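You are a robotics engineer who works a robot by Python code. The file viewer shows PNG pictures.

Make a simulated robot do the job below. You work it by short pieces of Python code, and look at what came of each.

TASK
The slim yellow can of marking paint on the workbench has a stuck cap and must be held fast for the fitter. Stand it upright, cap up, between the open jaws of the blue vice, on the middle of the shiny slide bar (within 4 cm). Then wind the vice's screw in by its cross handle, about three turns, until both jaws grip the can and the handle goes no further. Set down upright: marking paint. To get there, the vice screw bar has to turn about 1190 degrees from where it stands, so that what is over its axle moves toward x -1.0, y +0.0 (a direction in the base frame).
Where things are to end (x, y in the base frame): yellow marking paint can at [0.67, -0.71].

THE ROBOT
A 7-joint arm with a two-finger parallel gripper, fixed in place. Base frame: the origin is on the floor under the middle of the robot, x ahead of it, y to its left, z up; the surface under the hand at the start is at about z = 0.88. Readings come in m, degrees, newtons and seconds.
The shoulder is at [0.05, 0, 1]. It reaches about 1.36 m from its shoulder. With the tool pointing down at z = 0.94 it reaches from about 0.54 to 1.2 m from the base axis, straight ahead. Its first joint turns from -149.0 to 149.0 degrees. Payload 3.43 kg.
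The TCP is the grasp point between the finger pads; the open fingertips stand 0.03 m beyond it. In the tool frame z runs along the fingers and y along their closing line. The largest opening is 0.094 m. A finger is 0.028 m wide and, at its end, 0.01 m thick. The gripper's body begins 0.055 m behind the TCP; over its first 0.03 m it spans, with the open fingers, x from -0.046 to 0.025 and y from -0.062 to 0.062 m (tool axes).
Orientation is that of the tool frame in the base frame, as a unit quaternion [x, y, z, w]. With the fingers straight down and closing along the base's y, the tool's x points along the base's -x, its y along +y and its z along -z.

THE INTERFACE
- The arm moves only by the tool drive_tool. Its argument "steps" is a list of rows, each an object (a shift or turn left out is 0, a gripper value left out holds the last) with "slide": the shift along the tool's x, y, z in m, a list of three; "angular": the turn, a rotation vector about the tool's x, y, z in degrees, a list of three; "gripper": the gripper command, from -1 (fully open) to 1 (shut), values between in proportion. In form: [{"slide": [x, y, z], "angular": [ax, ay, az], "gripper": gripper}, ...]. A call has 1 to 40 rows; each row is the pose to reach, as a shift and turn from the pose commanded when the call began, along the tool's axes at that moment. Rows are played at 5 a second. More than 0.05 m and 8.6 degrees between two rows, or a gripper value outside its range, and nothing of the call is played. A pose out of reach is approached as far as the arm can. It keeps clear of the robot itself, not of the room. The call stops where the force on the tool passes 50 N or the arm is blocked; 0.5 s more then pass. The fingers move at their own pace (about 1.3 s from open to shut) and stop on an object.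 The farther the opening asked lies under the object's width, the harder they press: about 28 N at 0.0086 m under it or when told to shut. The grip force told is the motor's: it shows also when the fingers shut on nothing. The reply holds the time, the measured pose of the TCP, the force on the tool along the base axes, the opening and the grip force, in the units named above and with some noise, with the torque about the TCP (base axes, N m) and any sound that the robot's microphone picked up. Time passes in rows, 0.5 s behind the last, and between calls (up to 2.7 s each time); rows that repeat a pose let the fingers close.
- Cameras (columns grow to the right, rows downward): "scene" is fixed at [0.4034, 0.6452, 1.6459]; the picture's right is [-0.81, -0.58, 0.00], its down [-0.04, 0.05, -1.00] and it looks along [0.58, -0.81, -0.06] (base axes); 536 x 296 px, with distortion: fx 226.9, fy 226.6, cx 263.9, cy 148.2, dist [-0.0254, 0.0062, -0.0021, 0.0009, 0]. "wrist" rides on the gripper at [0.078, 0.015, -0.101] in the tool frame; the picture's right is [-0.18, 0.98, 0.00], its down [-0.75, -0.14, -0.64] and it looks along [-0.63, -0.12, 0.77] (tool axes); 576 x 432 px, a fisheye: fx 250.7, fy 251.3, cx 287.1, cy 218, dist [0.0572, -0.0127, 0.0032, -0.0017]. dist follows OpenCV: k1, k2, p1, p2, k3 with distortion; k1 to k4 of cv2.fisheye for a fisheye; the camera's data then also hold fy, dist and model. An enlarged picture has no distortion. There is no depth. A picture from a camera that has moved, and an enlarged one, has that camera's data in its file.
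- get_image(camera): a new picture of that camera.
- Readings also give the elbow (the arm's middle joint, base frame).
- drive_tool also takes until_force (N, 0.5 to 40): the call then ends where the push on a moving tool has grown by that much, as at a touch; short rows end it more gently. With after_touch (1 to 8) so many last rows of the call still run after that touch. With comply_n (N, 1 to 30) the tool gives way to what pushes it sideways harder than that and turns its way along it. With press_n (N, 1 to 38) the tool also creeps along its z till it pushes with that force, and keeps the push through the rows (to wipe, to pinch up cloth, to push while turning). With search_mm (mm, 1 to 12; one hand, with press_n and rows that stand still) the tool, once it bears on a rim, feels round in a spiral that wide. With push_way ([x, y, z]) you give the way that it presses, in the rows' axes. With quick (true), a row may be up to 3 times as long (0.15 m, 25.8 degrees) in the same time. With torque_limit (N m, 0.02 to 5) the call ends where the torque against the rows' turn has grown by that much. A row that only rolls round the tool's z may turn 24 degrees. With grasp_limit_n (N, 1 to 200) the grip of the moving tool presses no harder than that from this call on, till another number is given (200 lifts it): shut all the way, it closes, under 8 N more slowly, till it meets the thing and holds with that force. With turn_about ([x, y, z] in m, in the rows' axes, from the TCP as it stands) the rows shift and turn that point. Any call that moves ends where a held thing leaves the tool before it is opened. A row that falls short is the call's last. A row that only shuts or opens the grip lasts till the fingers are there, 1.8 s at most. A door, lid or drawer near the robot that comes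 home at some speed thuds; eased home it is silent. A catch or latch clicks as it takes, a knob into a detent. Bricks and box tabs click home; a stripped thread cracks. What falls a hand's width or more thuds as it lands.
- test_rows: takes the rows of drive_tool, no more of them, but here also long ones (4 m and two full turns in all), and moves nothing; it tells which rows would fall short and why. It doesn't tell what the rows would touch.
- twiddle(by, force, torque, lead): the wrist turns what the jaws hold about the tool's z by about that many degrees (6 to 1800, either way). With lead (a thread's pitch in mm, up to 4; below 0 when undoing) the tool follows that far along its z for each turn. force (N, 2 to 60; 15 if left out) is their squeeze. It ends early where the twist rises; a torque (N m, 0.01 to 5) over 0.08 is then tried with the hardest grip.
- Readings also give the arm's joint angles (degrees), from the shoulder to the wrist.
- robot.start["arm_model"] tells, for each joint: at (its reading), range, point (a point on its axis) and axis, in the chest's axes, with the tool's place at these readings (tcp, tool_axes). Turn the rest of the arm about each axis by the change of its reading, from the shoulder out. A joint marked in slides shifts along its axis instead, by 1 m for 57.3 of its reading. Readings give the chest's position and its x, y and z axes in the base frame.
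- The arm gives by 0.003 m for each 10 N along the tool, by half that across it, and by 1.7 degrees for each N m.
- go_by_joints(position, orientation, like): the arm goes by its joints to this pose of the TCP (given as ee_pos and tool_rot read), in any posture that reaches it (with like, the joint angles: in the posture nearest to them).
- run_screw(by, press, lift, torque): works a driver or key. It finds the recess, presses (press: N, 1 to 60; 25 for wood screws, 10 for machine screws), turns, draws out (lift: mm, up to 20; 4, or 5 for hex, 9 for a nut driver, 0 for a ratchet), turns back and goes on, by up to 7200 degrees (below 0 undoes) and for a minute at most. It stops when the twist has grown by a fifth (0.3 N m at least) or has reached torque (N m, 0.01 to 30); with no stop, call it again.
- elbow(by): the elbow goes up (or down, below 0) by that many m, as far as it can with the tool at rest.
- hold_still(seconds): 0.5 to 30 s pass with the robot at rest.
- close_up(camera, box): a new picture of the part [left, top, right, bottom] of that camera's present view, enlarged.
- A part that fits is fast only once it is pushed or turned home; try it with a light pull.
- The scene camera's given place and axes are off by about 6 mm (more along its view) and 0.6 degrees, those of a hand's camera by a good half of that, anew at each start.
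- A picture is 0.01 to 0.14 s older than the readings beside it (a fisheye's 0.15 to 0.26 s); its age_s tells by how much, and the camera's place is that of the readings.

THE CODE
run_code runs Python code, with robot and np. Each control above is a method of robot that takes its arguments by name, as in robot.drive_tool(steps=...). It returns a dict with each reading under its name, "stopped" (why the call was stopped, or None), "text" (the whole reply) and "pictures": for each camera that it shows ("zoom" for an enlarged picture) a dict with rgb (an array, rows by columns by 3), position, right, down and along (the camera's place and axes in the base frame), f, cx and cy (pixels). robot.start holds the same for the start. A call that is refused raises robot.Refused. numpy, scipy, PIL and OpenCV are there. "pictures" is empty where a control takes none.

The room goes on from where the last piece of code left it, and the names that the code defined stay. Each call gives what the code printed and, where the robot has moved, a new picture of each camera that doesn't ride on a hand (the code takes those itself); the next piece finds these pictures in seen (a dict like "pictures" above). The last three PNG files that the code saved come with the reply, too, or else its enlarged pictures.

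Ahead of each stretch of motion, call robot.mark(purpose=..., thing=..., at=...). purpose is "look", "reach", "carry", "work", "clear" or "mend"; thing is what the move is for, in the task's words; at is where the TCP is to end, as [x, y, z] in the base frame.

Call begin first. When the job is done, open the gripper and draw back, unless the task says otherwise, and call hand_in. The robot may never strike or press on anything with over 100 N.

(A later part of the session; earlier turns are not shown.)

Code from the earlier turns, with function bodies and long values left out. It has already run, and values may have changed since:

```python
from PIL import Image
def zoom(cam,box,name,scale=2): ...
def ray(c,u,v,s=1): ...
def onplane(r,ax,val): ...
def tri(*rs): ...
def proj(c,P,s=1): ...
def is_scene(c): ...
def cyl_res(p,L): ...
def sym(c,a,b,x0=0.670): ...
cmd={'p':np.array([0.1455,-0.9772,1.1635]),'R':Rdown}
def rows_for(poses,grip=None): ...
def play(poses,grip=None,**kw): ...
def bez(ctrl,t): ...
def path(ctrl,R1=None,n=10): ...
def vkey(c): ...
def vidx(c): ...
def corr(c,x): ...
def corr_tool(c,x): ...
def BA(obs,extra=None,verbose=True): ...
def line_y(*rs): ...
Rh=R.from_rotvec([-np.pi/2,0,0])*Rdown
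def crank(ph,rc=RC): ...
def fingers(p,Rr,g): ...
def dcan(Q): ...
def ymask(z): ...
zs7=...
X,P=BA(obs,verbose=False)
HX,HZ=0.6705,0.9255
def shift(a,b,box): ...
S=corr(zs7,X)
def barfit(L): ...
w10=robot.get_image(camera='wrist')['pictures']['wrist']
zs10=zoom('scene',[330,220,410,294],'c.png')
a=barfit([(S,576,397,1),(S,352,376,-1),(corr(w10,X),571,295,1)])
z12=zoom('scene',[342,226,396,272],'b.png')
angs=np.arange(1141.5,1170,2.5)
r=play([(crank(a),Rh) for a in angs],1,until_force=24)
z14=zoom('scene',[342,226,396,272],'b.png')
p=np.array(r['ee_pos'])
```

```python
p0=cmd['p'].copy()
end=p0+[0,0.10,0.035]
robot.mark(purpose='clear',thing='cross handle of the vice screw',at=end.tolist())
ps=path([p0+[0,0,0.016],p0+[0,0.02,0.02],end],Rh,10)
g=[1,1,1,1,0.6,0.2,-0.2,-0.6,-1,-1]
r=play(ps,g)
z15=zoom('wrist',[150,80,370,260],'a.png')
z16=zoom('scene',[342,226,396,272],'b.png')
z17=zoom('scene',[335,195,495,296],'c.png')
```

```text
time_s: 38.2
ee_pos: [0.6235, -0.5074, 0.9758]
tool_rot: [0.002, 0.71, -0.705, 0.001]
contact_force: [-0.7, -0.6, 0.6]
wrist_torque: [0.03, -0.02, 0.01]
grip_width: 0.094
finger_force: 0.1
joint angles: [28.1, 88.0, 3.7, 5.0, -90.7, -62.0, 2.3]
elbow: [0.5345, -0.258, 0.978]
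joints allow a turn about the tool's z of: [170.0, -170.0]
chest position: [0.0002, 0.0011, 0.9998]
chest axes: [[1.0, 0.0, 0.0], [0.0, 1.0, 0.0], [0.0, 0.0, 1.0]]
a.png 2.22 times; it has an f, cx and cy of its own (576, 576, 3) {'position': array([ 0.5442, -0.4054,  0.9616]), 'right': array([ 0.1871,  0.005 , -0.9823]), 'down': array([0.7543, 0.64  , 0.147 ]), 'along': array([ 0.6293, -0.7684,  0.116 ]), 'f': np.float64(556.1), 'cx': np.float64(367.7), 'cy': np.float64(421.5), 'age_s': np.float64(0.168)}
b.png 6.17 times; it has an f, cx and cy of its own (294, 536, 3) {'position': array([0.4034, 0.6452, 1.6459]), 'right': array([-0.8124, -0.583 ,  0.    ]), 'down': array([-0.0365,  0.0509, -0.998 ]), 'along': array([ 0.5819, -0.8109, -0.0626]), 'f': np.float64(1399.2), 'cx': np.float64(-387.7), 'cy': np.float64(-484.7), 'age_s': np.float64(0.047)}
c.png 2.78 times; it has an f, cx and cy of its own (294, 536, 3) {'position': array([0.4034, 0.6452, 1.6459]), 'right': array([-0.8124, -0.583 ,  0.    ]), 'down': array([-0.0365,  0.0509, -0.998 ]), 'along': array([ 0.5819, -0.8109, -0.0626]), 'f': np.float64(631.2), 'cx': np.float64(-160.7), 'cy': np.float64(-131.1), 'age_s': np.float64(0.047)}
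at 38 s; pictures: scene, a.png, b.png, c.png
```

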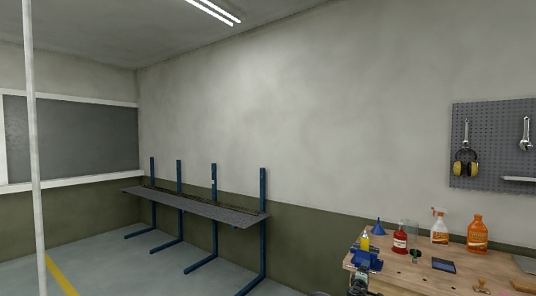

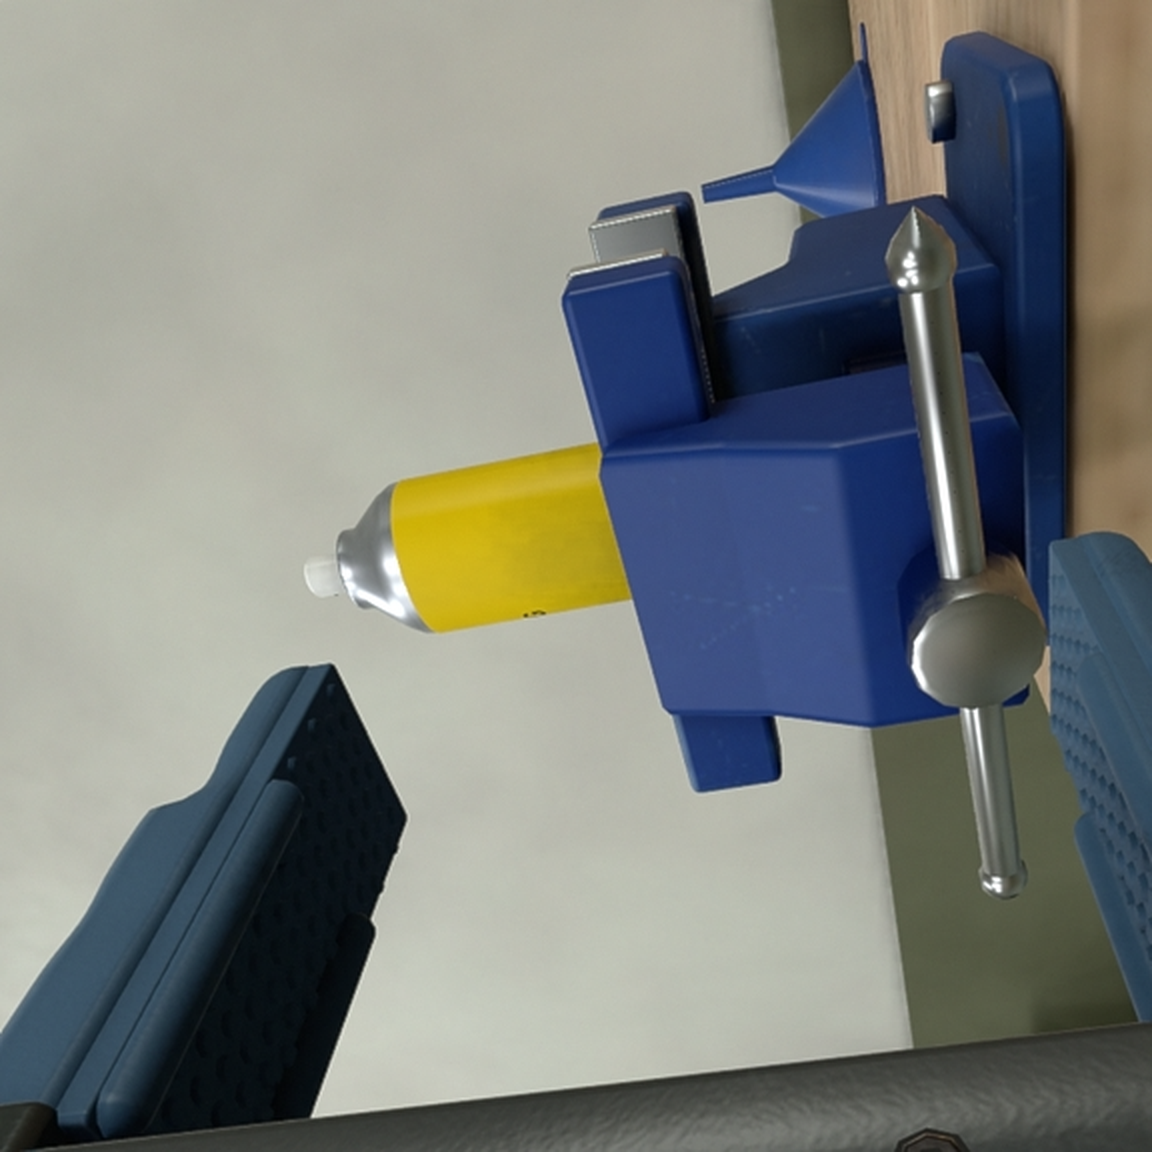

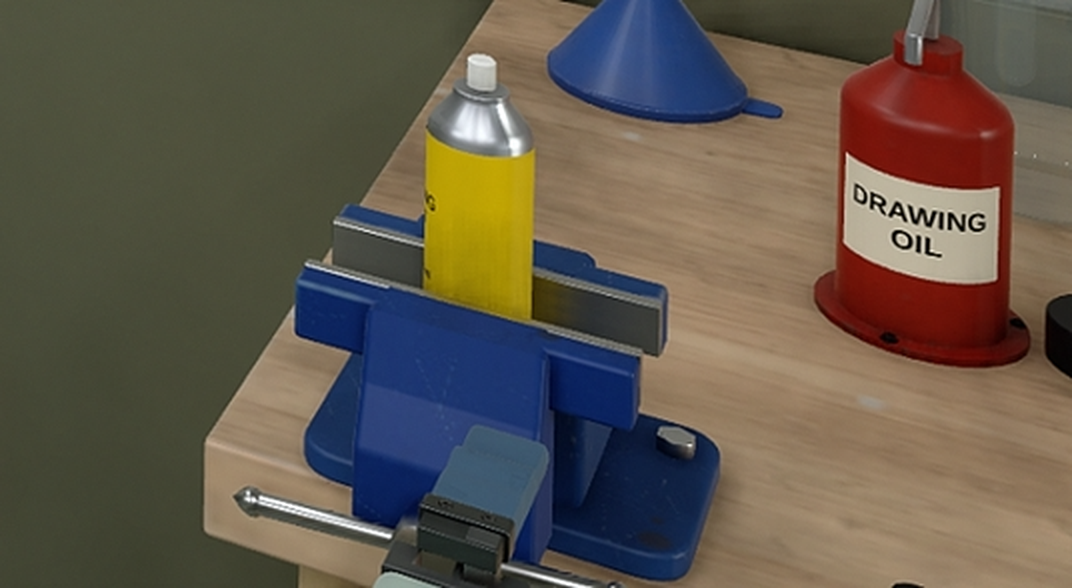

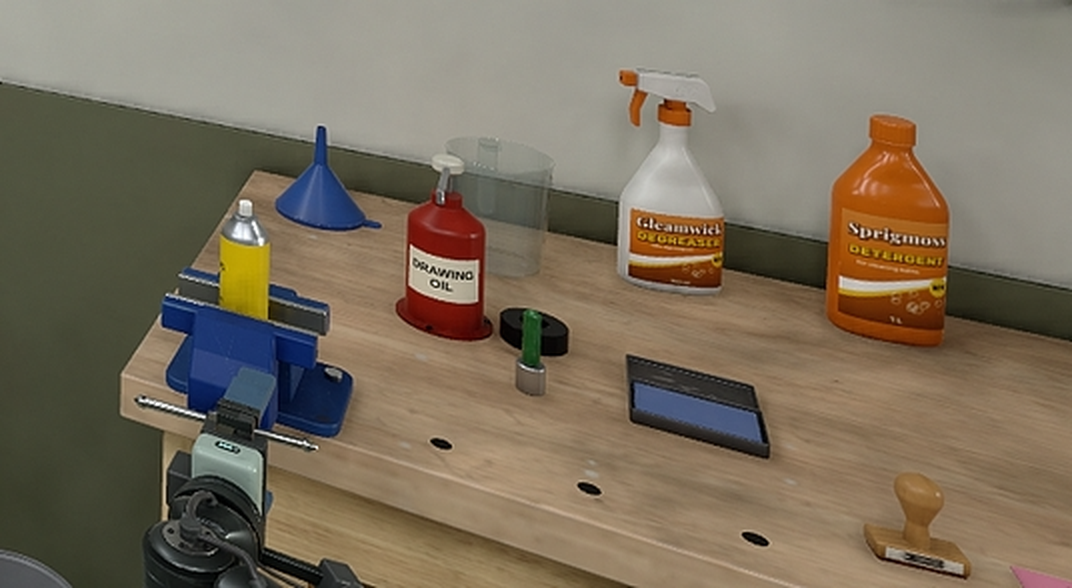

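Request:
hand_in()

```text
Handed in.
```

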